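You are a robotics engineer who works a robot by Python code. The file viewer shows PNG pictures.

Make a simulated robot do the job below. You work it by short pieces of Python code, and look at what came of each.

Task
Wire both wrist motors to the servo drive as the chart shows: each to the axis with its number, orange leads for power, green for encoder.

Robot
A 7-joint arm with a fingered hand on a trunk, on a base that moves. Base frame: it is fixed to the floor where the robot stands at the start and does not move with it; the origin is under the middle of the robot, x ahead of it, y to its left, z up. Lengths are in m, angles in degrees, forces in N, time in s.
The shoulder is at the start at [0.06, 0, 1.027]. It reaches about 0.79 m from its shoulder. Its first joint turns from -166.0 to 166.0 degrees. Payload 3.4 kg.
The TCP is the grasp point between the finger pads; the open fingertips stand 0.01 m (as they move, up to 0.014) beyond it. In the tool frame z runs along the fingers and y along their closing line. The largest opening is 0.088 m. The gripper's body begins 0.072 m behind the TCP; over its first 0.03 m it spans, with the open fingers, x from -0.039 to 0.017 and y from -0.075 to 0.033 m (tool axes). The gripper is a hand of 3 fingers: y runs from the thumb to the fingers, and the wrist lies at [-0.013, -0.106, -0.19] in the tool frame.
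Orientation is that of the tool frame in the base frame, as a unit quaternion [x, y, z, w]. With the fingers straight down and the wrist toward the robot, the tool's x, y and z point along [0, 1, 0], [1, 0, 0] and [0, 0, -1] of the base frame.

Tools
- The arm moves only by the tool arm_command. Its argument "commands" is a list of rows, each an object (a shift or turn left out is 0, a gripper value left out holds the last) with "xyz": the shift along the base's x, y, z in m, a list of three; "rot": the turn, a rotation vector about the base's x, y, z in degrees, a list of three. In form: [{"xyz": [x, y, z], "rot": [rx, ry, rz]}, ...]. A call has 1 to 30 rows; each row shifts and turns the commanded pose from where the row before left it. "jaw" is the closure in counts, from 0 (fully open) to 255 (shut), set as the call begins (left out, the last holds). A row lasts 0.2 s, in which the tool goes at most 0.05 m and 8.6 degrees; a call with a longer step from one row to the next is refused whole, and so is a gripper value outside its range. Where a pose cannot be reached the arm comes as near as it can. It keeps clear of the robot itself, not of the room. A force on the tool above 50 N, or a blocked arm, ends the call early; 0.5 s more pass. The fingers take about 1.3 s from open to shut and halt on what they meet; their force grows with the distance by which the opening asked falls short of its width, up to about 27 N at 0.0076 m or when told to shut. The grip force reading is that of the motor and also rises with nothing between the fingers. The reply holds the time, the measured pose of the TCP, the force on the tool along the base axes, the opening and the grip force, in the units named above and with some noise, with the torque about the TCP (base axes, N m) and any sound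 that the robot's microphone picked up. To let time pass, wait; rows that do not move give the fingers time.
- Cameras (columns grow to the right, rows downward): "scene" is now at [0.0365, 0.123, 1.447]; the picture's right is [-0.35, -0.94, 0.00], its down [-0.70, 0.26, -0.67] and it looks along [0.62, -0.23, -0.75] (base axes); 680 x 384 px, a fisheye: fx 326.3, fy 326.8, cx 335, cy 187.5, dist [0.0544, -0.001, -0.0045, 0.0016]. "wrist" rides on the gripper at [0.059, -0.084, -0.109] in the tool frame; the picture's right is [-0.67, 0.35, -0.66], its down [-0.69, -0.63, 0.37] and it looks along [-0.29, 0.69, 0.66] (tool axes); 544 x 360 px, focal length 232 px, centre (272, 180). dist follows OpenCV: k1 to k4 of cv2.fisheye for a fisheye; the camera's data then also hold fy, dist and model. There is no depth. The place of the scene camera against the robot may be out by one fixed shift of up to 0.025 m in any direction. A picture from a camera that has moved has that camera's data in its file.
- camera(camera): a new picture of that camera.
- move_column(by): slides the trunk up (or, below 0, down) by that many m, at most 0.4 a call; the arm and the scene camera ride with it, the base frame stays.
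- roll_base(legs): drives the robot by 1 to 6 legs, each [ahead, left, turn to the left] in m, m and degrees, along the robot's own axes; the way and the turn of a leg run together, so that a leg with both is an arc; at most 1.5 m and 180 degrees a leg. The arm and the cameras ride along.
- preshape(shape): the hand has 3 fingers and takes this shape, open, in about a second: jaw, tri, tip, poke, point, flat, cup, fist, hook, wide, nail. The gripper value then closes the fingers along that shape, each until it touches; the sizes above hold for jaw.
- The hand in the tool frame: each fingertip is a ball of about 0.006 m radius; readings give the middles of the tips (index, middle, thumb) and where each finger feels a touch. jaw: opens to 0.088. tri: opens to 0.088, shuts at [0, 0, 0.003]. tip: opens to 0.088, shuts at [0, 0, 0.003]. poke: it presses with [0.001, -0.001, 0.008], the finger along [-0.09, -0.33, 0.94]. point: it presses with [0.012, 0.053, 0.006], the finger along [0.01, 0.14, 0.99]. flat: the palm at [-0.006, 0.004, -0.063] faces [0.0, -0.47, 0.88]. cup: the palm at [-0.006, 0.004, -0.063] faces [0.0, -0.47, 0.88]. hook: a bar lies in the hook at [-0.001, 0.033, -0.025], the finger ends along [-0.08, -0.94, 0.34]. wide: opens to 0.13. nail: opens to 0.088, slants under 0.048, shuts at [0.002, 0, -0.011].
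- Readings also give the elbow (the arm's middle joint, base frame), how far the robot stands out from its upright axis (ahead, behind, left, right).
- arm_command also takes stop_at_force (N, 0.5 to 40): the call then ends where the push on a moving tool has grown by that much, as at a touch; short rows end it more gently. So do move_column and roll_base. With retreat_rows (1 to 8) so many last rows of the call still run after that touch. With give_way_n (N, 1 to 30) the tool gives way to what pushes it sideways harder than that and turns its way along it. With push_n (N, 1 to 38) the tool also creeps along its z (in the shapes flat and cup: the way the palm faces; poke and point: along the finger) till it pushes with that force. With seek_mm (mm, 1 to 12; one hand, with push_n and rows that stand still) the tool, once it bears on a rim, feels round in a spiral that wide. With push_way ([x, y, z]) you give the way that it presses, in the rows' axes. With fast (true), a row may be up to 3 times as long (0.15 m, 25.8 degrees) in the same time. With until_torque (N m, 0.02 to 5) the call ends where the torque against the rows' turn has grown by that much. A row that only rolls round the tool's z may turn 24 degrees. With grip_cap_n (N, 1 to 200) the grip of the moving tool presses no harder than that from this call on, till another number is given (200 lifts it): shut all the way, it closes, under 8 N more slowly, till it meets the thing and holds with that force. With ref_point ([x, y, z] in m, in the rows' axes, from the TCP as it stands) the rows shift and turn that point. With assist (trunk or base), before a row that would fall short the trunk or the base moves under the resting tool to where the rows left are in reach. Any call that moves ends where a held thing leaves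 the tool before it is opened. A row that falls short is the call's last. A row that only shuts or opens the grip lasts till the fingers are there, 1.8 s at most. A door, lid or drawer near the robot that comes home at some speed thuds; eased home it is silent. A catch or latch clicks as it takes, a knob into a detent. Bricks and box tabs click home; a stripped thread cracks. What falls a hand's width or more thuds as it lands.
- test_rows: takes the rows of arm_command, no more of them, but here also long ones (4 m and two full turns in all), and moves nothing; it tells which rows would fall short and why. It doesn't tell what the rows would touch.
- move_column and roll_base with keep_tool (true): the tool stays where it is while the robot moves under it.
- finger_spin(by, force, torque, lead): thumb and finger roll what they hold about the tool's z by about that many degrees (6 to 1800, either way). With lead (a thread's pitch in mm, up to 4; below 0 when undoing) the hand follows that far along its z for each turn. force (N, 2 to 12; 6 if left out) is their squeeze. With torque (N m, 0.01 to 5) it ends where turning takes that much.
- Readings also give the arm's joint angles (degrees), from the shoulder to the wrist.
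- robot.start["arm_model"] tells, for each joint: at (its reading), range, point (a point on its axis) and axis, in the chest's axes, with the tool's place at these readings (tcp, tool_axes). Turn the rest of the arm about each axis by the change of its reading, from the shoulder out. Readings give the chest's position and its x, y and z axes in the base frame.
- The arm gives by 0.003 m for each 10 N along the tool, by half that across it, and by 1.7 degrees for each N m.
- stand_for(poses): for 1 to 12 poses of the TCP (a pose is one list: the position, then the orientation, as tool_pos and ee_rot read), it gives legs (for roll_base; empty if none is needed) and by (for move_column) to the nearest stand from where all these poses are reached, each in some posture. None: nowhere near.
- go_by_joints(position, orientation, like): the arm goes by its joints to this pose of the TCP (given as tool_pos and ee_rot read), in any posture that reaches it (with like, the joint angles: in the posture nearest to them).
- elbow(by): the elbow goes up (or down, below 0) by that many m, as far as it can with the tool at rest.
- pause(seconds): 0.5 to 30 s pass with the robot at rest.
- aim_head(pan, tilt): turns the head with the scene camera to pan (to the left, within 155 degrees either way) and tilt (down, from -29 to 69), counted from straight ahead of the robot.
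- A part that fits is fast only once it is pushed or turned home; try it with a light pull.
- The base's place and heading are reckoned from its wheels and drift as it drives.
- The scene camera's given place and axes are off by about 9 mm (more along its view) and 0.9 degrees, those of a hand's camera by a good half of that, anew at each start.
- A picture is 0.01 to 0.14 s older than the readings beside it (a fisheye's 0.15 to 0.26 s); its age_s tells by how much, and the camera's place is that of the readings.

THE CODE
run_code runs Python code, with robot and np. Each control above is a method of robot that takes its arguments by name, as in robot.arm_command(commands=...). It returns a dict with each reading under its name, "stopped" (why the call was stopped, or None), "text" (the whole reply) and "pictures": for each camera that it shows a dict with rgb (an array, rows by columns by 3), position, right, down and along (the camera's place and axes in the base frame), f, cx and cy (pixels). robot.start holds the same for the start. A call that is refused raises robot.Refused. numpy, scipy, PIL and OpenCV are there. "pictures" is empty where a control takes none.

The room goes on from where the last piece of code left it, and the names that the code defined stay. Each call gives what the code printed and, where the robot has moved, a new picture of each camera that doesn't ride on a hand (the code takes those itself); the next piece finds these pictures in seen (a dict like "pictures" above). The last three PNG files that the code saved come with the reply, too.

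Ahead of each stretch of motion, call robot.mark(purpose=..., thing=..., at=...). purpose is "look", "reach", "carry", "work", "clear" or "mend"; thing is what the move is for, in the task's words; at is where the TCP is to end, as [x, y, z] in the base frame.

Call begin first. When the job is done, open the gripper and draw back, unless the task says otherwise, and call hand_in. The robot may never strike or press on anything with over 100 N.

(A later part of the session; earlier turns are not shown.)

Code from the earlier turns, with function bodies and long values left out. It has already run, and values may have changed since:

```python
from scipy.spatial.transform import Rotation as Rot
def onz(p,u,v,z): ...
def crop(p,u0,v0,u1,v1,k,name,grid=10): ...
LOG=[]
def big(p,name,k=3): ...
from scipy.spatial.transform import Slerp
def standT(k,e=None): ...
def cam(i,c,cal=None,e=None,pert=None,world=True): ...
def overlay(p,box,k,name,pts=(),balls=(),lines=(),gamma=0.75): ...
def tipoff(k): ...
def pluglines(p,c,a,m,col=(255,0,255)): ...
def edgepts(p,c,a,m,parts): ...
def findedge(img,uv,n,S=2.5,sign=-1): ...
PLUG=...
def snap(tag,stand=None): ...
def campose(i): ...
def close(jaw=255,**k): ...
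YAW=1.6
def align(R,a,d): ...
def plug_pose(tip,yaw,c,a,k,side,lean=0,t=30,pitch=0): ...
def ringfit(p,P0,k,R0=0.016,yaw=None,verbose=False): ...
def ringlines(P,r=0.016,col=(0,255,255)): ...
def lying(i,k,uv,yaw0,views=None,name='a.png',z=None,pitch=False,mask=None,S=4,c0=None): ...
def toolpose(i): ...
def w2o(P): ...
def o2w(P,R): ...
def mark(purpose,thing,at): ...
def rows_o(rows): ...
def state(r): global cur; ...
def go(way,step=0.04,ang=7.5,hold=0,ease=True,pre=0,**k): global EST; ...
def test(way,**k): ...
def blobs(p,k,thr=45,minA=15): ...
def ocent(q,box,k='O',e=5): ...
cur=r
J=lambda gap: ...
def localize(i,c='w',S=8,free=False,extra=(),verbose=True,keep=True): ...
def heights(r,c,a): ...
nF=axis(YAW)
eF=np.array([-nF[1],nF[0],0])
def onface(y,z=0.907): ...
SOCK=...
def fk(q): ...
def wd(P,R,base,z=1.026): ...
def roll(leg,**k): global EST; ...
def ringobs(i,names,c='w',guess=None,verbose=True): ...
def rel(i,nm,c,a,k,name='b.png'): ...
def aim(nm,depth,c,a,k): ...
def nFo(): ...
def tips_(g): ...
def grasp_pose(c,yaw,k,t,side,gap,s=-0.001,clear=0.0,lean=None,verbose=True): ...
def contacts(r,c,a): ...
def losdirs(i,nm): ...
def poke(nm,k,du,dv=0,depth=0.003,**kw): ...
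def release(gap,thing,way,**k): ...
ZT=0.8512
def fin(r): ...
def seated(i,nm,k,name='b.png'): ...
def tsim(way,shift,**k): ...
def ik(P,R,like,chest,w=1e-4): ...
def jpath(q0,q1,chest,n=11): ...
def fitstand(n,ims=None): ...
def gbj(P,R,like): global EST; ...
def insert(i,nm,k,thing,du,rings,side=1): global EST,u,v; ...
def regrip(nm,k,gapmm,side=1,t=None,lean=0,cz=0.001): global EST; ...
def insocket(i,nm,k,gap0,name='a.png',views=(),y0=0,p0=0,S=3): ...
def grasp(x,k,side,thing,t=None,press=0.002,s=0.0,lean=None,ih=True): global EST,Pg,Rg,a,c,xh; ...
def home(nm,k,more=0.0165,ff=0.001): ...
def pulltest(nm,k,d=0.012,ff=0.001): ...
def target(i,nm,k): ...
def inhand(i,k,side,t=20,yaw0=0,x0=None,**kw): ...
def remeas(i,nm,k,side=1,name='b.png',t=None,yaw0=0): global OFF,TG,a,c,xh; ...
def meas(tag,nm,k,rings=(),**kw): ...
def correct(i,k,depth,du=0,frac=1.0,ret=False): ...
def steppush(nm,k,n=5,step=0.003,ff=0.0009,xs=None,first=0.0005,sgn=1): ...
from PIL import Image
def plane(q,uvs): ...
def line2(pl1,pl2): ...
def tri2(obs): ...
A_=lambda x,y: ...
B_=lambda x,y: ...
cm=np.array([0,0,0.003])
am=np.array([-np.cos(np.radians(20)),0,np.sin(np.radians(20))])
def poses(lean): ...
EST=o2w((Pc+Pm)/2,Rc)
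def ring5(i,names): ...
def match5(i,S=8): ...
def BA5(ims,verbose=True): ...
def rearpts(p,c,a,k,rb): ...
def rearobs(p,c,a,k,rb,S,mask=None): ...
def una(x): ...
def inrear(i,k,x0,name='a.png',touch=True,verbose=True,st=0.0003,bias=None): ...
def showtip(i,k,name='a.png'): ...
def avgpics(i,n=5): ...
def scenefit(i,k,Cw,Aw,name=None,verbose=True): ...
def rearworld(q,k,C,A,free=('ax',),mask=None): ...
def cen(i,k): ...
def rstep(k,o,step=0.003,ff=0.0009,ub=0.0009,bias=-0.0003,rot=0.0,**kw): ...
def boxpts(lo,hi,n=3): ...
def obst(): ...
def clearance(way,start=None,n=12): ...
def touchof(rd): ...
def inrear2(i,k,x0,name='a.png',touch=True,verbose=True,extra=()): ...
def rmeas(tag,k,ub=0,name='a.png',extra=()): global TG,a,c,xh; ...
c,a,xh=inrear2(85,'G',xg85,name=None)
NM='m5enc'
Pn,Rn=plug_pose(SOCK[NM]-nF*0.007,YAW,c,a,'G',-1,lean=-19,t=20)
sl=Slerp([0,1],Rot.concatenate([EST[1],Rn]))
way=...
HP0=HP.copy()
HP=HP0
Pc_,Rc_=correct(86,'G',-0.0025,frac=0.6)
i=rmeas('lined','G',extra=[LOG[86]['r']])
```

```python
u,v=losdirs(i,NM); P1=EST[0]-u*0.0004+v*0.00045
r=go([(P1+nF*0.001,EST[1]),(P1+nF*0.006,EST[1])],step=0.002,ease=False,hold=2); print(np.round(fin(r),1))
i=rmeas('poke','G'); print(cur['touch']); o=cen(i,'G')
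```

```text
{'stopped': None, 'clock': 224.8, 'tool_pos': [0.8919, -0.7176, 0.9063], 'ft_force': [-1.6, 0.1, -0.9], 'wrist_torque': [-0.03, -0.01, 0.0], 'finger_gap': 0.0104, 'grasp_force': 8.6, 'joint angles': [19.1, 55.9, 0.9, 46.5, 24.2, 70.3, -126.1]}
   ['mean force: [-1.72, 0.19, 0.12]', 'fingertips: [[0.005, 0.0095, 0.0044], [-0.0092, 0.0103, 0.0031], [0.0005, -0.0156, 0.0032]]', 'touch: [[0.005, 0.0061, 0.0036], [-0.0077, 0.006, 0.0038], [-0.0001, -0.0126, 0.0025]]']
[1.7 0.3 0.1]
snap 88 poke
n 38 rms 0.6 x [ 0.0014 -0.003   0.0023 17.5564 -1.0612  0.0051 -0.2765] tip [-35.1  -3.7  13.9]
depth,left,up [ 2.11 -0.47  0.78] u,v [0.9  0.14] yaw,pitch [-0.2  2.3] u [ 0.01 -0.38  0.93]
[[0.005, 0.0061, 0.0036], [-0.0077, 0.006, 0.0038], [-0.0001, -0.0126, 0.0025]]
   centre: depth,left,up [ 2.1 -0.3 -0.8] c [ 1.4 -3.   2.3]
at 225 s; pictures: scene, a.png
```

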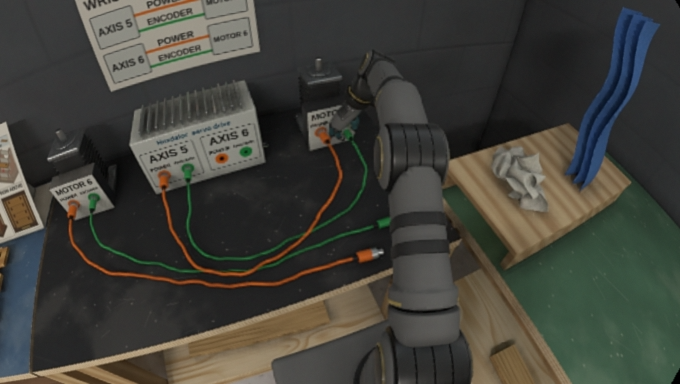

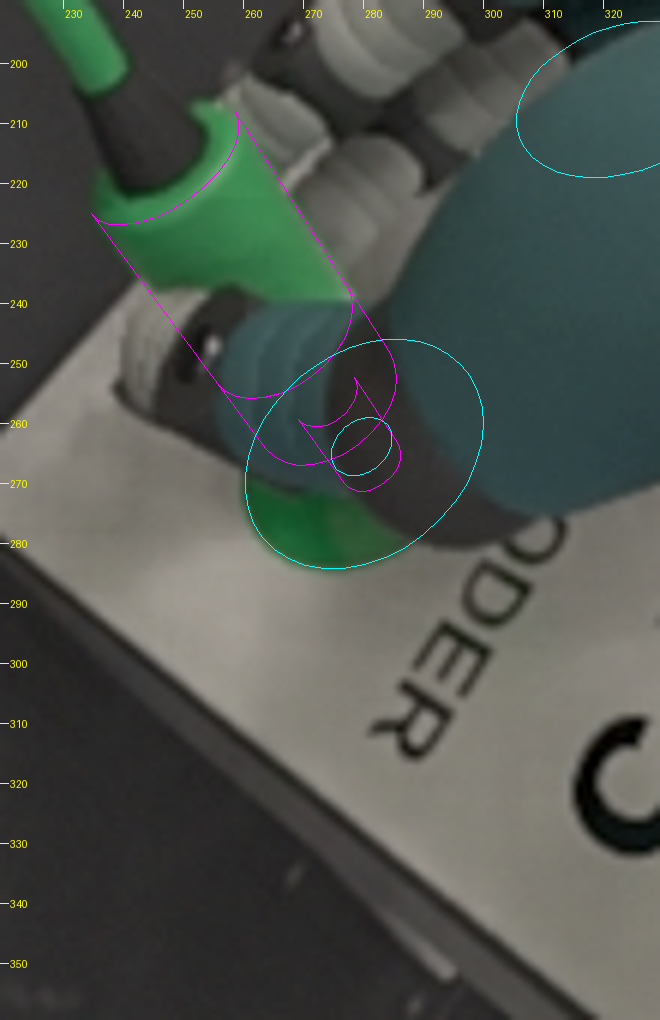

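```python
def rstep(k,o,step=0.003,ff=0.0006,rot=0.0,**kw):
    yt=EST[1].apply([0,1,0]); yt-=nF*(yt@nF); yt/=np.linalg.norm(yt); zt=np.cross(nF,yt)
    d=-(eF*np.clip(o[1],-0.0015,0.0015)+np.array([0,0,np.clip(o[2],-0.0012,0.0012)]))*0.75-yt*(ff+0.0002)
    r=go([(EST[0]+nF*step+d,Rot.from_rotvec(zt*rot,degrees=True)*EST[1])],step=0.0025,ease=False,hold=2,**kw); f=fin(r); print('F',np.round(f,1))
    i=rmeas('step',k); return cen(i,k),f,('snap' in r['text']),i
o,f,sn,i=rstep('G',o,step=0.004,ff=0.0002,rot=1.5,jaw=255,grip_cap_n=19)
if o[0]>0.004:
  for it in range(3):
    o,f,sn,i=rstep('G',o,ff=0.0006,rot=0.8 if it==0 else 0)
    if sn or f[0]>15: break
```

```text
{'stopped': None, 'clock': 225.8, 'tool_pos': [0.8959, -0.7185, 0.9085], 'ft_force': [-3.0, -2.3, 1.9], 'wrist_torque': [-0.01, -0.06, -0.03], 'finger_gap': 0.008, 'grasp_force': 18.8, 'joint angles': [18.9, 59.4, 0.7, 39.9, 23.5, 74.2, -125.7]}
   ['mean force: [-1.86, -2.25, 1.72]', 'fingertips: [[0.0115, 0.0081, 0.0039], [-0.0094, 0.0098, 0.0029], [0.0017, -0.016, 0.0032]]', 'touch: [[0.0116, 0.0049, 0.0029], [-0.0095, 0.0064, 0.0036], [0.002, -0.0121, 0.003]]']
F [ 1.9 -2.2  1.7]
snap 89 step
n 41 rms 0.61 x [ 0.0039 -0.0033  0.0024 18.6106  1.8192  0.0051 -0.1712] tip [-32.4  -2.   14.6]
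depth,left,up [ 3.91 -0.14 -0.18] u,v [-0.11  0.2 ] yaw,pitch [ 3.5 -0.4] u [ 0.01 -0.39  0.92]
   centre: depth,left,up [ 4.  -2.5  0.1] c [ 3.9 -3.3  2.4]
at 226 s; pictures: scene, a.png
```

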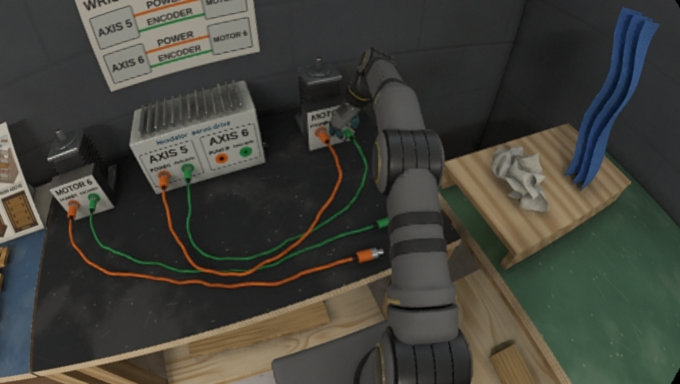

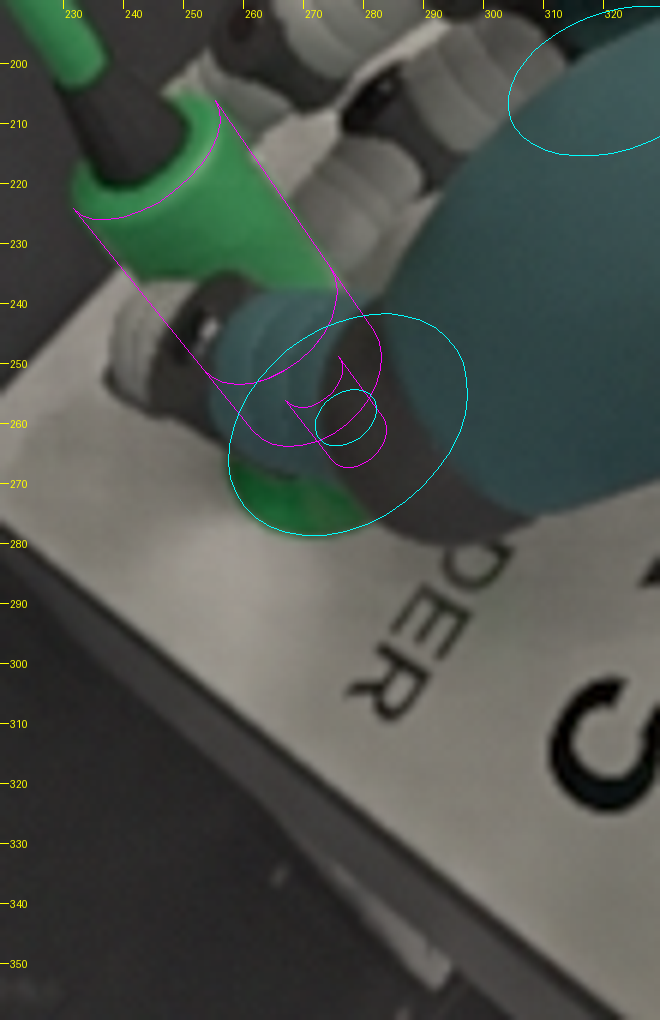

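```python
print(cur['text'])
ims=[]
for j in (88,89):
    q=cam(j,'s'); localize(j,'s',verbose=False); q=cam(j,'s'); overlay(q,(305,100,365,155),12,'t.png',lines=pluglines(q,SOCK['m5pow']-nF*(tipoff('O')-0.0125),nF,PLUG['O'])); ims.append(np.array(Image.open('t.png')))
Image.fromarray(np.hstack(ims)).save('a.png'); ims=[]
for j in (88,89):
    q=cam(j,'w'); overlay(q,(230,120,370,260),5,'t.png',lines=pluglines(q,SOCK['m5pow']-nF*(tipoff('O')-0.0125),nF,PLUG['O'])); ims.append(np.array(Image.open('t.png')))
Image.fromarray(np.hstack(ims)).save('b.png')
```

```text
clock: 225.8
tool_pos: [0.8959, -0.7185, 0.9085]
ee_rot: [-0.059, 0.971, -0.158, 0.168]
ft_force: [-3.0, -2.3, 1.9]
mean force: [-1.86, -2.25, 1.72]
wrist_torque: [-0.01, -0.06, -0.03]
finger_gap: 0.008
grasp_force: 18.8
shape: jaw
fingertips: [[0.0115, 0.0081, 0.0039], [-0.0094, 0.0098, 0.0029], [0.0017, -0.016, 0.0032]]
touch: [[0.0116, 0.0049, 0.0029], [-0.0095, 0.0064, 0.0036], [0.002, -0.0121, 0.003]]
joint angles: [18.9, 59.4, 0.7, 39.9, 23.5, 74.2, -125.7]
elbow: [0.5524, -0.6662, 1.1304]
joints allow a turn about the tool's z of: [70.0, 0.0]
trunk travel left (down, up): [-0.502, 0.088]
robot x, y, heading: [0.2641, -0.5913, 0.8]
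stands out: [0.649, 0.275, 0.268, 0.269]
chest position: [0.2629, -0.5943, 1.0293]
chest axes: [[0.9999, 0.0149, 0.0004], [-0.0149, 0.9999, 0.0], [-0.0004, 0.0, 1.0]]
head pan, tilt: [-20.2, 48.3]
at 226 s; pictures: a.png, t.png, b.png
```

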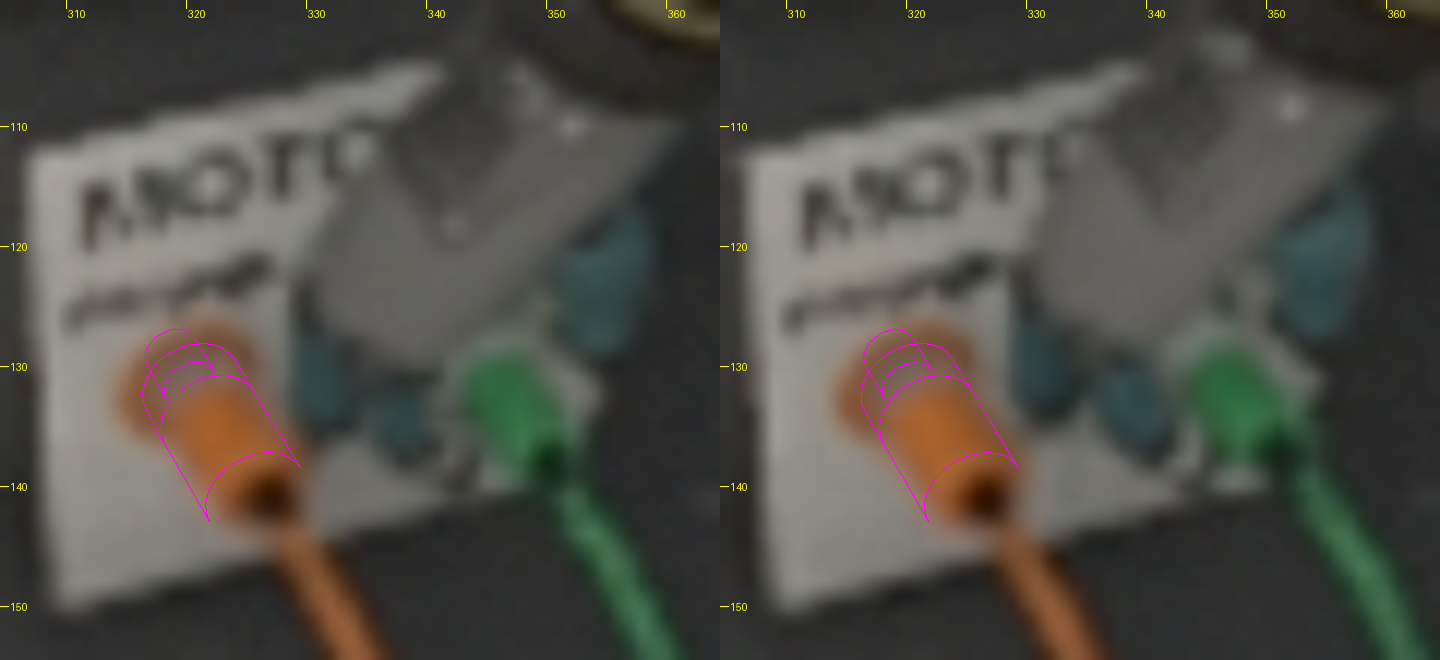

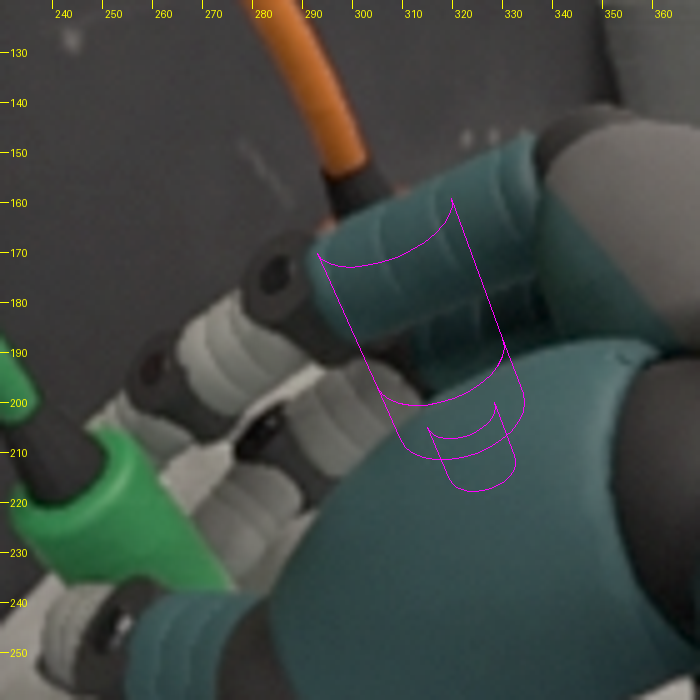

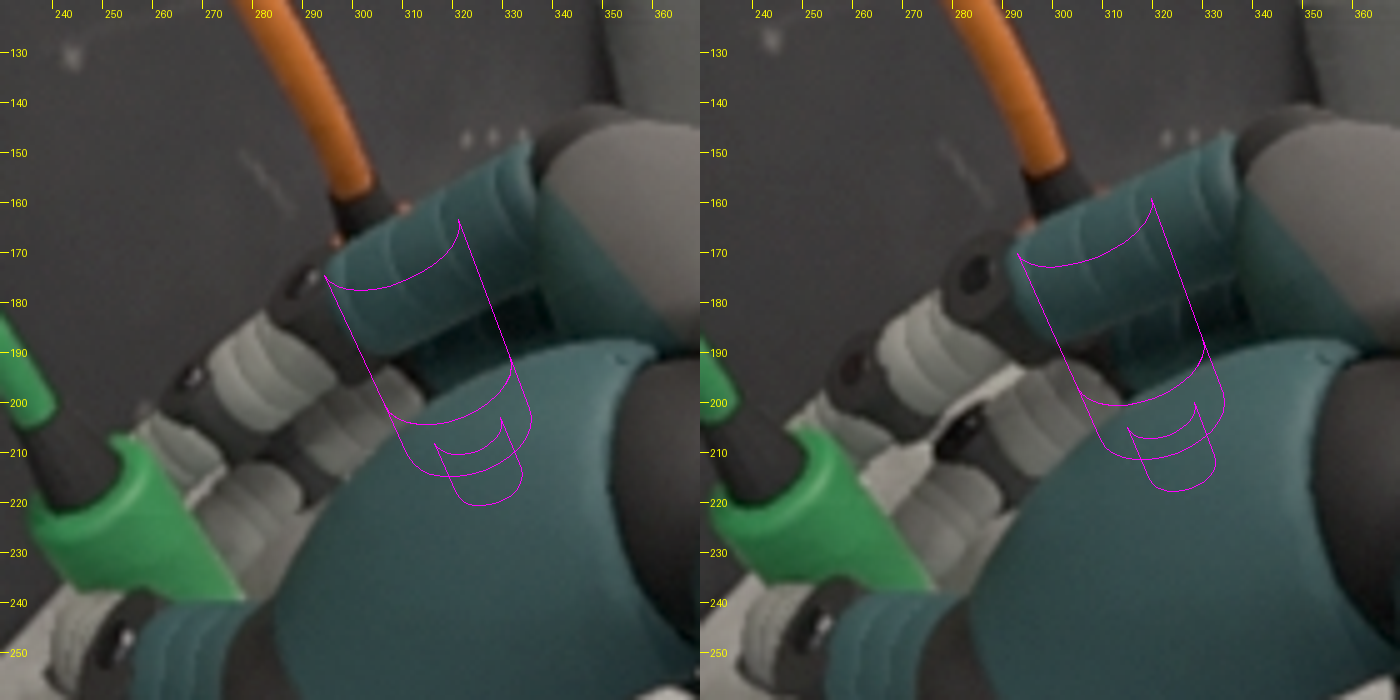

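```python
yt=EST[1].apply([0,1,0]); yt-=nF*(yt@nF); yt/=np.linalg.norm(yt); zt=np.cross(nF,yt)
R2=Rot.from_rotvec(zt*-3.0,degrees=True)*EST[1]; P2=EST[0]+eF*0.002-np.array([0,0,0.0003])
r=go([(P2+nF*0.0005,R2),(P2+nF*0.0028,R2)],step=0.0025,ease=False,hold=2); print('F',np.round(fin(r),1))
i=rmeas('step','G'); o=cen(i,'G')
```

```text
{'stopped': None, 'clock': 226.7, 'tool_pos': [0.8982, -0.7161, 0.9073], 'ft_force': [-6.8, 0.4, 0.4], 'wrist_torque': [0.01, 0.0, -0.01], 'finger_gap': 0.0087, 'grasp_force': 19.0, 'joint angles': [18.5, 57.8, 0.7, 43.2, 24.0, 71.1, -123.7]}
   ['mean force: [-5.6, 0.32, -0.18]', 'fingertips: [[0.0055, 0.0088, 0.0036], [-0.0094, 0.0098, 0.0029], [0.0016, -0.0151, 0.0025]]', 'touch: [[0.0051, 0.0063, 0.0024], [-0.0092, 0.0065, 0.0043], [0.0011, -0.0108, 0.0033]]']
F [ 5.6  0.5 -0.2]
snap 90 step
n 37 rms 0.64 x [ 0.0028 -0.0023  0.0019 19.9043 -2.1434  0.0052 -0.2409] tip [-33.3  -3.7  15. ]
depth,left,up [6.3  0.09 0.06] u,v [ 0.02 -0.11] yaw,pitch [-3.4  0.4] u [ 0.01 -0.34  0.94]
   centre: depth,left,up [ 6.4  2.4 -0.2] c [ 2.8 -2.3  1.9]
at 227 s; pictures: scene, a.png
```

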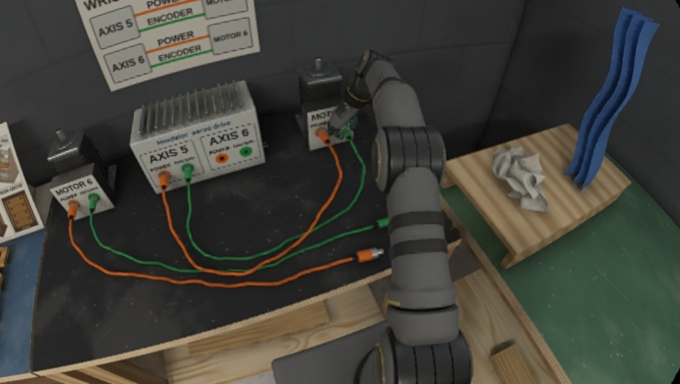

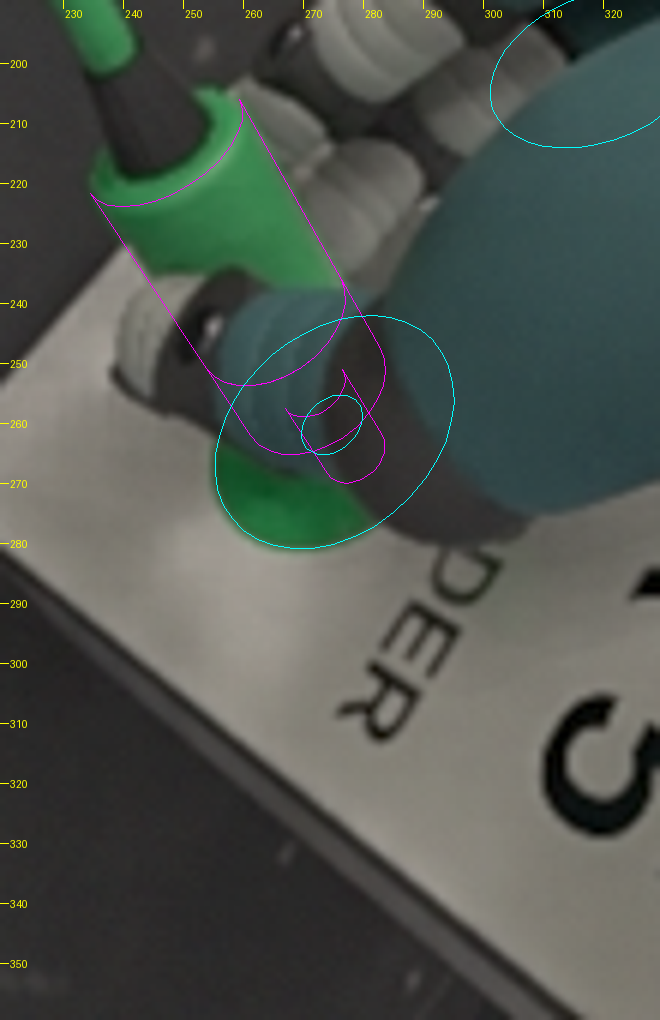

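```python
R2=Rot.from_rotvec(zt*3.0,degrees=True)*EST[1]; P2=EST[0]-eF*0.0024+np.array([0,0,0.0003])
r=go([(P2+nF*0.0007,R2),(P2+nF*0.0028-yt*0.0003,R2)],step=0.0026,ease=False,hold=2); f=fin(r); print('F',np.round(f,1))
i=rmeas('step','G'); o=cen(i,'G'); sn='snap' in r['text']
for it in range(3):
    if sn or f[0]>15 or abs(o[1])>0.002 or cur['fingertips'][0][0]>0.009: break
    o,f,sn,i=rstep('G',o,ff=0.0005)
```

```text
{'stopped': None, 'clock': 227.8, 'tool_pos': [0.8998, -0.718, 0.9083], 'ft_force': [-11.1, 1.6, -0.1], 'wrist_torque': [-0.03, -0.03, 0.0], 'finger_gap': 0.0082, 'grasp_force': 19.3, 'joint angles': [18.7, 62.1, 0.8, 35.3, 23.2, 76.4, -124.7]}
   ['mean force: [-10.63, 1.24, -0.4]', 'fingertips: [[0.0055, 0.0088, 0.0036], [-0.0091, 0.0098, 0.0031], [0.001, -0.0156, 0.0033]]', 'touch: [[0.005, 0.0074, 0.003], [-0.0083, 0.0059, 0.0041], [0.0011, -0.0105, 0.0032]]']
F [10.6  1.6 -0.4]
snap 91 step
n 41 rms 0.7 x [ 0.003  -0.002   0.0019 20.144  -0.231   0.0051 -0.3416] tip [-33.   -2.1  15.1]
depth,left,up [ 7.55  0.43 -0.54] u,v [-0.66 -0.18] yaw,pitch [ 1.3 -1.4] u [ 0.01 -0.39  0.92]
   centre: depth,left,up [ 7.6 -0.4  0.4] c [ 3.  -2.   1.9]
{'stopped': None, 'clock': 228.7, 'tool_pos': [0.905, -0.7177, 0.9072], 'ft_force': [-9.1, 0.3, 0.1], 'wrist_torque': [0.03, 0.0, -0.02], 'finger_gap': 0.0082, 'grasp_force': 18.7, 'joint angles': [18.6, 63.6, 0.7, 32.5, 23.1, 77.3, -124.0]}
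   ['mean force: [-10.42, 0.47, 0.53]', 'fingertips: [[0.0055, 0.0088, 0.0036], [-0.0091, 0.0098, 0.0031], [-0.0003, -0.014, 0.0025]]', 'touch: [[0.0049, 0.0074, 0.0035], [-0.009, 0.0069, 0.0034], [0.0001, -0.0101, 0.0031]]', 'heard: snap']
F [10.4  0.9  0.5]
snap 92 step
n 38 rms 0.61 x [ 0.0023 -0.0015  0.0024 19.7182  0.1726  0.0052 -0.4316] tip [-33.8  -1.4  15.3]
depth,left,up [11.62  0.84 -0.63] u,v [-0.91 -0.53] yaw,pitch [ 1.6 -1. ] u [ 0.01 -0.39  0.92]
   centre: depth,left,up [11.6 -0.3  0. ] c [ 2.3 -1.5  2.4]
at 229 s; pictures: scene, a.png
```

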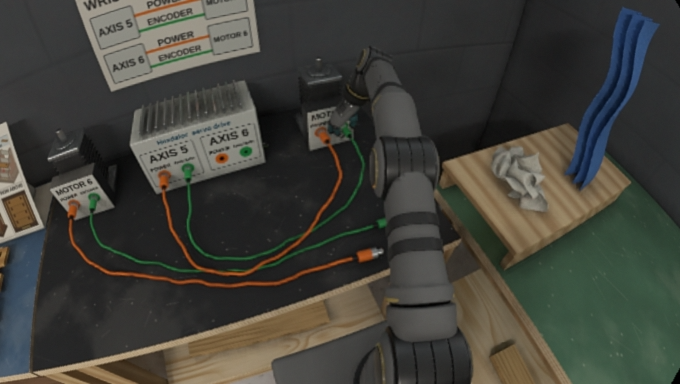

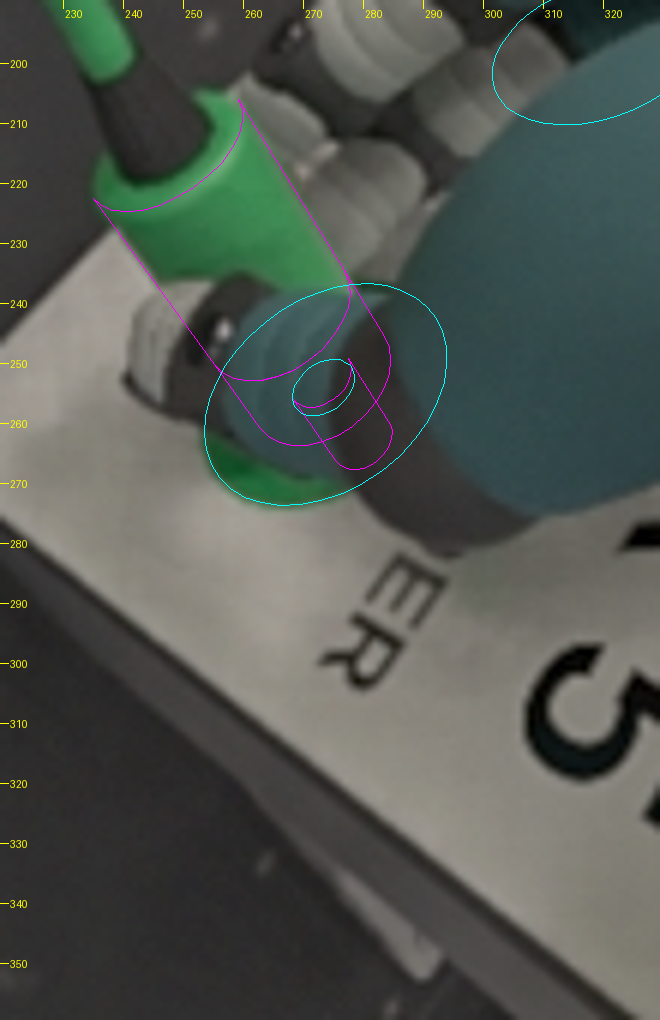

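```python
r=go([(EST[0]+nF*0.002,EST[1])],step=0.0025,ease=False,hold=2); print('F',np.round(fin(r),1)); i=rmeas('seat','G',name=None)
i=pulltest(NM,'G',d=0.0105,ff=-0.001); rmeas(i,'G')
```

```text
{'stopped': None, 'clock': 229.5, 'tool_pos': [0.9047, -0.7184, 0.907], 'ft_force': [-14.8, 1.8, -1.7], 'wrist_torque': [0.03, 0.05, -0.04], 'finger_gap': 0.0082, 'grasp_force': 18.8, 'joint angles': [18.6, 65.4, 0.7, 29.4, 23.0, 78.8, -123.4]}
   ['mean force: [-13.25, 1.3, -0.34]', 'fingertips: [[0.0048, 0.0099, 0.0036], [-0.0091, 0.0098, 0.0031], [-0.0003, -0.014, 0.0025]]', 'touch: [[0.0055, 0.0078, 0.0032], [-0.0096, 0.0079, 0.0036], [0.0001, -0.0108, 0.003]]']
F [13.2  1.8 -0.3]
snap 93 seat
n 40 rms 0.6 x [ 0.0031 -0.0015  0.0022 20.0723  1.1366  0.0051 -0.5062] tip [-32.9  -0.7  15.4]
depth,left,up [11.96  1.11 -1.12] u,v [-1.46 -0.58] yaw,pitch [ 2.4 -1.8] u [ 0.01 -0.39  0.92]
{'stopped': None, 'clock': 231.0, 'tool_pos': [0.8995, -0.7177, 0.9071], 'ft_force': [5.1, -2.1, -0.1], 'wrist_torque': [0.02, -0.03, -0.11], 'finger_gap': 0.0084, 'grasp_force': 17.8, 'joint angles': [18.9, 59.7, 1.0, 39.5, 23.3, 73.9, -125.4]}
   ['mean force: [5.28, -2.31, 0.28]', 'fingertips: [[0.0033, 0.0093, 0.0037], [-0.0099, 0.0103, 0.0024], [-0.003, -0.0153, 0.0022]]', 'touch: [[0.0038, 0.006, 0.003], [-0.0096, 0.0058, 0.0041], [-0.0034, -0.0117, 0.0016]]']
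force in,left,up [-5.2 -2.5  0.3]
snap 94 pull
n 39 rms 0.66 x [-0.0009 -0.0027  0.0019 21.021   0.9519  0.0051 -0.5076] tip [-36.7  -2.1  15.7]
depth,left,up [11.71  0.67 -0.44] u,v [-0.67 -0.44] yaw,pitch [ 1.7 -2. ] u [ 0.01 -0.39  0.92]
at 231 s; pictures: scene, b.png, a.png
```

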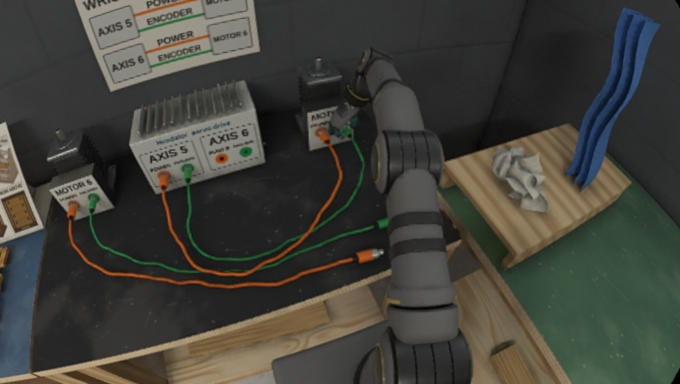

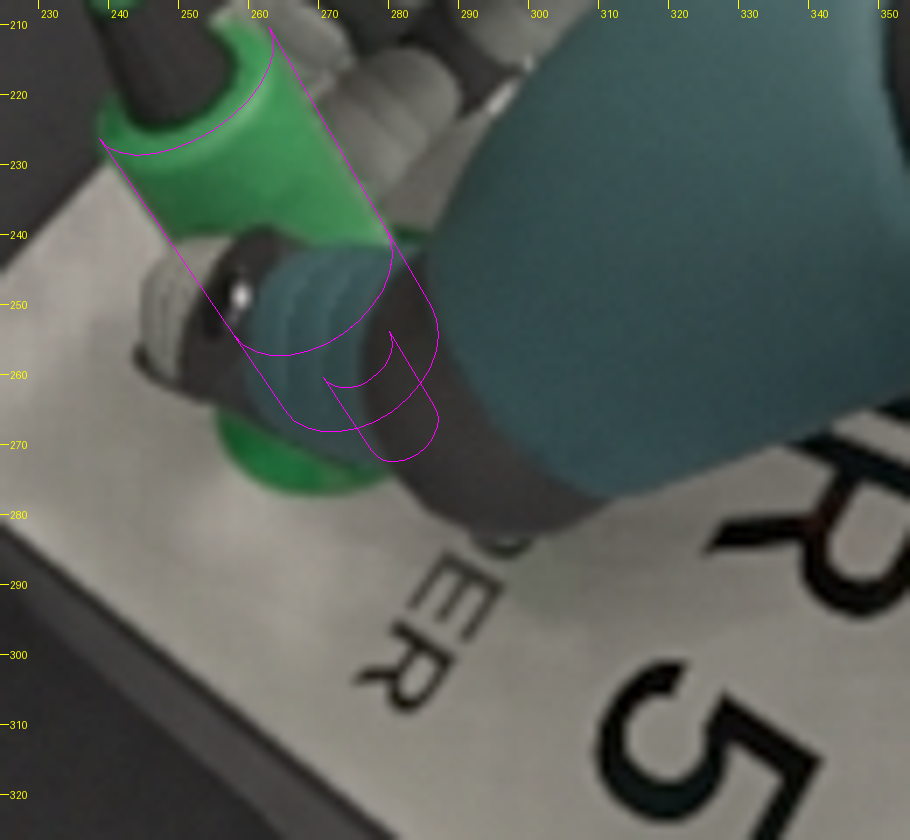

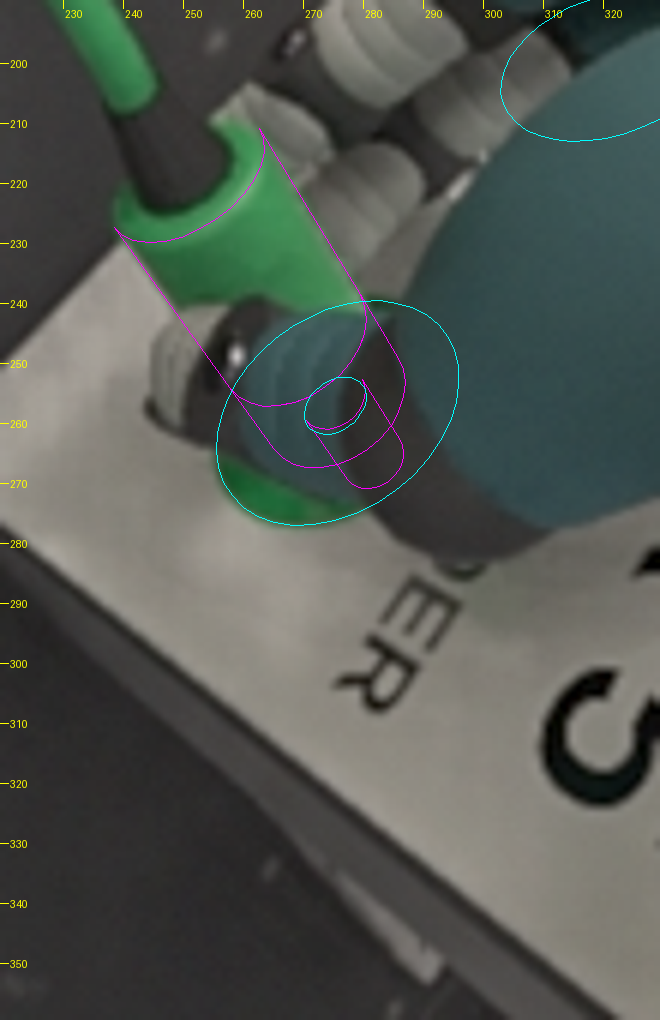

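```python
i=len(LOG)-1; localize(i,'s'); q=cam(i,'s'); crop(q,150,200,420,310,5,'c.png',grid=20)
xG1=lying((73,'s'),'G',(390,220),-90,name='a.png',S=3); xO1=lying((73,'s'),'O',(366,255),-90,name='b.png',S=3)
lying((i,'s'),'O',(366,255),-90,name=None,S=3); print(onz(q,384,222,ZT+0.009))
for base in ((0.262,-0.594),(0.255,-0.40),(0.255,-0.37)):
    out=[]
    for x_,k in ((xG1,'G'),(xO1,'O')): out.append(wd(*grasp_pose(x_[:3],x_[3],k,20,-1,0.03,verbose=False)[:2],base))
    for nm,k in (('a6enc','G'),('a6pow','O')):
        for ln in (0,-8): Pn,Rn=plug_pose(SOCK[nm]+nF*0.019,YAW,cm,am,k,-1,lean=ln,t=20); out.append(wd(Pn,Rot.from_euler('z',2.5,degrees=True)*Rn,base))
    print(base,np.round(out,3))
```

```text
loc 94 s n 88 med 0.23 [-0.8168  1.6259  0.1772] [ 0.0941  0.0294 -0.0496]
n 34 rms 0.57 sd [0.0004 0.0004 0.0005 1.5664 0.2999]
lying G [  0.6371  -0.725    0.8602 -92.7839  -0.0039]
n 66 rms 0.7 sd [0.0003 0.0003 0.0005 0.8291 0.2975]
lying O [  0.5755  -0.6382   0.8621 -94.8384   0.1143]
n 64 rms 0.76 sd [0.0003 0.0003 0.0005 0.8591 0.2977]
lying O [  0.5751  -0.6378   0.8621 -93.9165   0.0799]
[ 0.6381 -0.7119  0.8602]
(0.262, -0.594) [0.21  0.142 0.534 0.536 0.538 0.543]
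(0.255, -0.4) [0.334 0.227 0.569 0.561 0.551 0.546]
(0.255, -0.37) [0.358 0.251 0.579 0.57  0.558 0.552]
at 231 s; pictures: c.png, a.png, b.png
```

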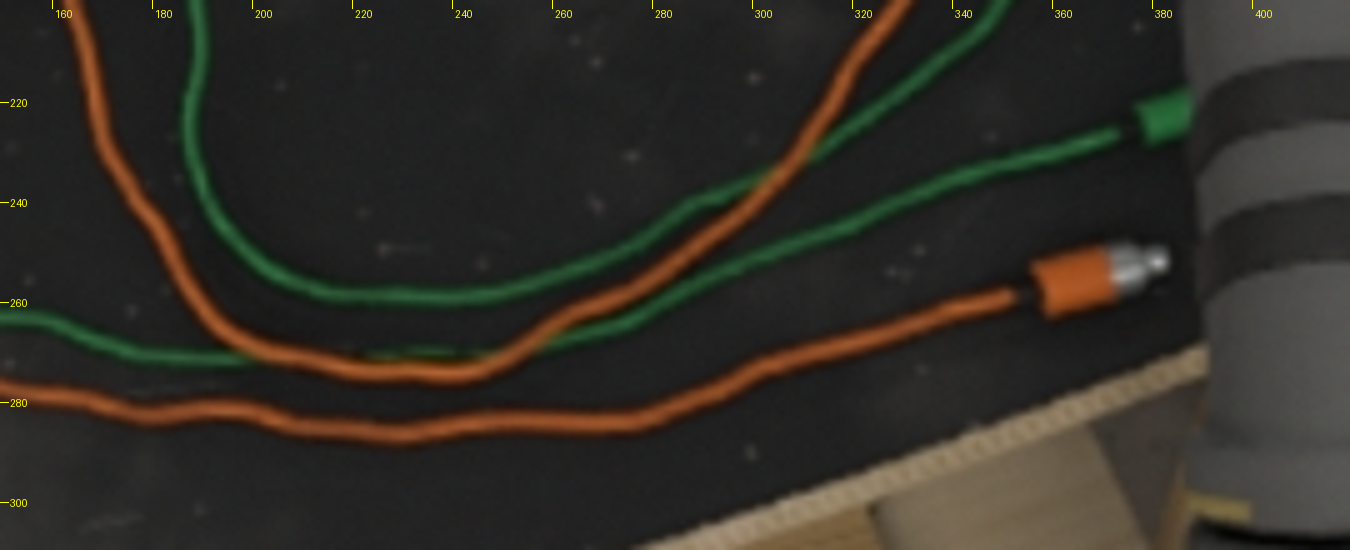

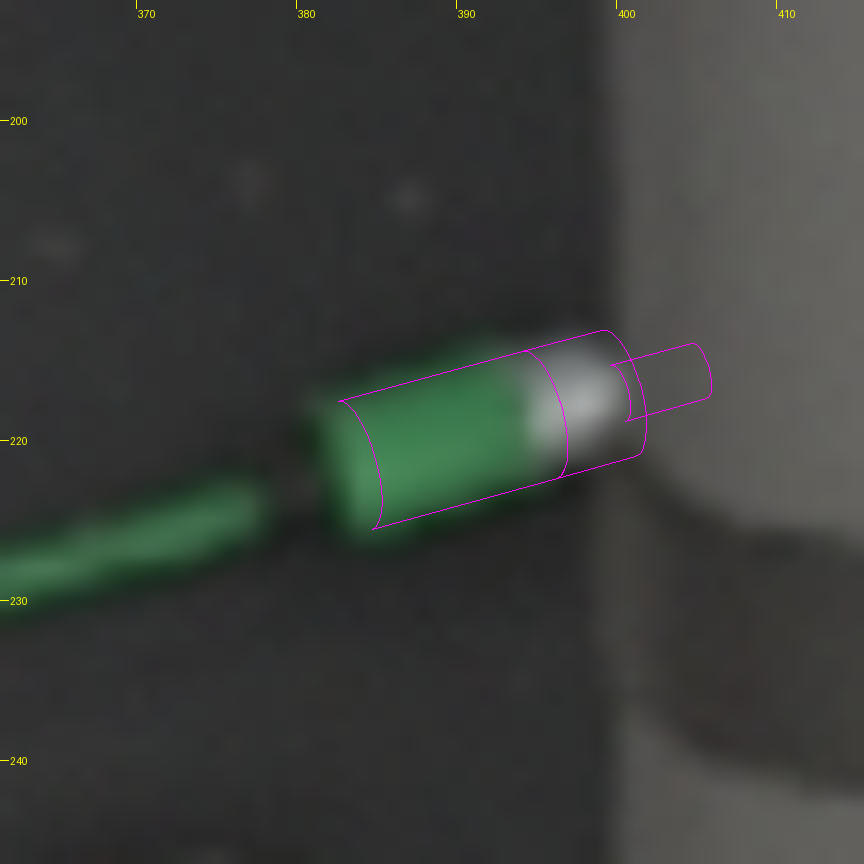

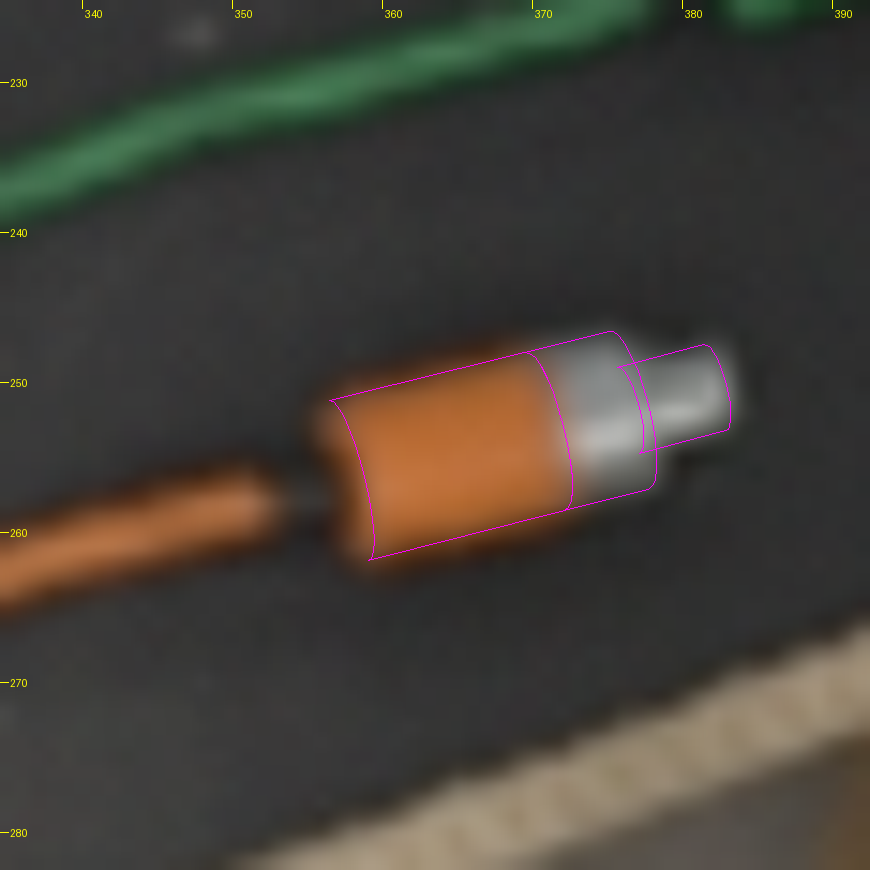

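```python
xG1=np.array([0.638,-0.712,0.8602,-93,0])
def topose(P,R):
    Rz,_=standT(LOG[-1]['stand']); return w2o(P).tolist()+(Rot.from_matrix(Rz.T)*R).as_quat().tolist()
PS=[grasp_pose(xG1[:3],xG1[3],'G',20,-1,0.03,verbose=False)[:2],grasp_pose(xO1[:3],xO1[3],'O',20,-1,0.03,verbose=False)[:2],plug_pose(SOCK['a6enc']+nF*0.019,YAW,cm,am,'G',-1,lean=-12,t=20),plug_pose(SOCK['a6pow']+nF*0.019,YAW,cm,am,'O',-1,lean=-4,t=20)]
print(robot.stand_for(poses=[topose(*p) for p in PS])['text'][:400])
Pg,Rg=PS[0]; sl=Slerp([0,1],Rot.concatenate([EST[1],Rg]))
Pend=Pg+[0.035,-0.012,0.075]; print(wd(Pend,Rg,(0.262,-0.594)))
way=[(EST[0]+[-0.006,-0.002,0.018],EST[1]),(EST[0]+[-0.04,-0.005,0.045],sl(0.1)),(Pend,Rg)]
clearance(way); test(way,step=0.04)
```

```text
legs: None
by: None
0.25798007525044675
clearance mm [ 14  18  25  32  39  47  53  58  63  67  72  77  82  87  93  98 103 108 114 119 125 130 136 141 147 153 159 164 170 176 182 188 194 200 203 207]
15 every row is in reach
at 231 s; pictures: scene
```

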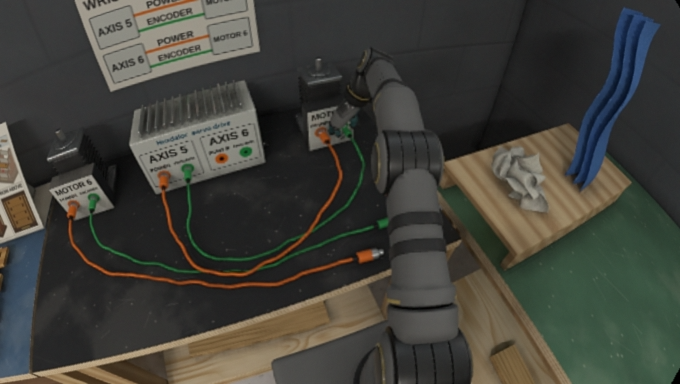

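```python
for sub in ((0,),(1,),(2,),(3,),(0,2),(1,3),(0,2,3),(0,1,3),(1,2)):
    print(sub,robot.stand_for(poses=[topose(*PS[j]) for j in sub])['text'].replace('\n',' ')[:200])
for base in ((0.257,-0.375),(0.257,-0.35)):
    ql=np.array([20,20,0,130,0,0,-20.])
    for P,R in (PS[0],PS[2],PS[1],PS[3]):
        qq,e=ik(P,R,ql,np.r_[base,1.027]); print(base,qq.round(0),round(e,3),round(wd(P,R,base),3),(fk(qq)[2][3]+np.r_[base,1.027]).round(2)); ql=qq
```

```text
(0,) legs: [] by: -0.1
(1,) legs: [[-0.075, -0.075, 0.0]] by: 0.0
(2,) legs: [] by: 0.0
(3,) legs: [[0.0, 0.075, 0.0]] by: 0.0
(0, 2) legs: [[0.0, 0.075, 0.0]] by: 0.0
(1, 3) legs: [[0.0, 0.225, 0.0]] by: 0.0
(0, 2, 3) legs: [[0.0, 0.075, 0.0]] by: 0.0
(0, 1, 3) legs: [[0.0, 0.225, 0.0]] by: 0.0
(1, 2) legs: None by: None
(0.257, -0.375) [ 42.  21. -12. 122. -78. -24.  31.] 0.001 0.343 [ 0.4  -0.46  1.26]
(0.257, -0.375) [   7.   60.  -26.   43. -126.  -78.   50.] 0.001 0.558 [ 0.56 -0.42  1.13]
(0.257, -0.375) [  7.   6. -48. 144. -63. -25.  16.] 0.001 0.246 [ 0.37 -0.41  1.28]
(0.257, -0.375) [  -6.   61.  -44.   51. -104.  -83.   48.] 0.001 0.547 [ 0.56 -0.38  1.13]
(0.257, -0.35) [ 40.  25. -18. 116. -83. -27.  36.] 0.001 0.363 [ 0.42 -0.45  1.25]
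(0.257, -0.35) [  10.   64.  -29.   36. -123.  -82.   50.] 0.001 0.566 [ 0.56 -0.41  1.11]
(0.257, -0.35) [-22.  49. -84. 140. -63. -61.  41.] 0.0 0.266 [ 0.51 -0.31  1.2 ]
(0.257, -0.35) [ -9.  74. -74.  47. -75. -96.  47.] 0.001 0.554 [ 0.57 -0.34  1.09]
at 231 s; pictures: scene
```

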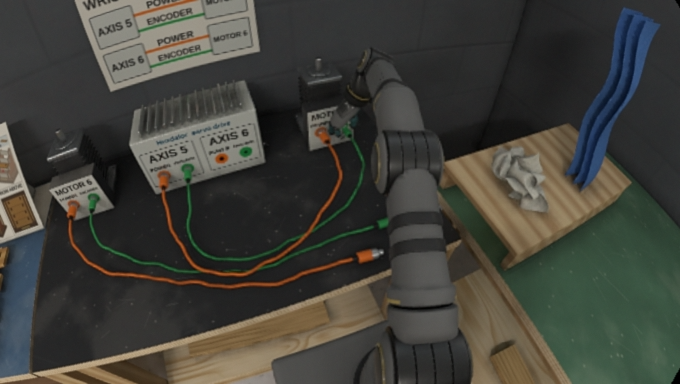

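```python
mark('clear','green lead in MOTOR 5 encoder',way[0][0])
r=robot.arm_command(commands=[dict(xyz=[0,0,0])]*2,jaw=J(0.030),grip_cap_n=200); state(r)
mark('reach','green lead of MOTOR 6, free plug',Pg)
r=go(way,step=0.04)
j=snap('overG1R')
i=roll([-0.003,0.224,0.0],keep_tool=True)
localize(i,'s',free=True,S=10); fitstand(5); localize(i,'w',free=True,S=8)
big(cam(i,'w'),'a.png',2); big(cam(i,'s'),'b.png',2); print(cur['elbow'])
```

```text
{'stopped': None, 'clock': 233.6, 'tool_pos': [0.901, -0.7167, 0.908], 'ft_force': [0.1, -0.3, -0.4], 'wrist_torque': [0.02, 0.02, -0.01], 'finger_gap': 0.0305, 'grasp_force': 0.2, 'joint angles': [18.8, 59.9, 1.0, 39.1, 23.4, 73.8, -125.1]}
   ['mean force: [0.3, -0.1, -0.3]', 'fingertips: [[0.0052, 0.0213, 0.0032], [-0.0097, 0.0199, 0.0034], [-0.0021, -0.0222, 0.0017]]']
{'stopped': None, 'clock': 237.3, 'tool_pos': [0.6753, -0.7174, 0.9366], 'ft_force': [0.3, 0.1, 0.0], 'wrist_torque': [0.02, 0.01, -0.04], 'finger_gap': 0.0306, 'grasp_force': 0.0, 'joint angles': [59.1, -12.9, 40.4, 141.6, 22.5, 3.1, -40.7]}
   ['fingertips: [[0.0052, 0.0213, 0.0032], [-0.0103, 0.0206, 0.0028], [0.0004, -0.0218, 0.002]]']
snap 95 overG1R
{'stopped': None, 'clock': 238.9, 'tool_pos': [0.6745, -0.7188, 0.9371], 'ft_force': [0.3, -0.2, 0.3], 'wrist_torque': [-0.02, 0.0, -0.01], 'finger_gap': 0.0306, 'grasp_force': 0.1, 'joint angles': [39.0, -6.5, 13.1, 138.1, 24.9, 2.6, -52.6]}
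   ['fingertips: [[0.0052, 0.0213, 0.0032], [-0.0103, 0.0206, 0.0028], [0.0004, -0.0218, 0.002]]', 'cut short: leg 1']
base [ 0.2641 -0.5913  0.8   ] [ 0.2628 -0.5516  0.8   ]
snap 96 stand5
loc 96 s n 115 med 0.21 [-1.3158  2.8121  0.1193] [ 0.1371  0.035  -0.0209]
stand 5 [-0.0017  0.0024 -0.0093] {(96, 's'): array([-0. ,  0.9,  1. ])}
loc 96 w n 33 med 0.06 [0.5766 2.4915 1.9926] [0.0461 0.0306 0.1228]
[0.332, -0.544, 1.2911]
at 239 s; pictures: scene, a.png, b.png
```

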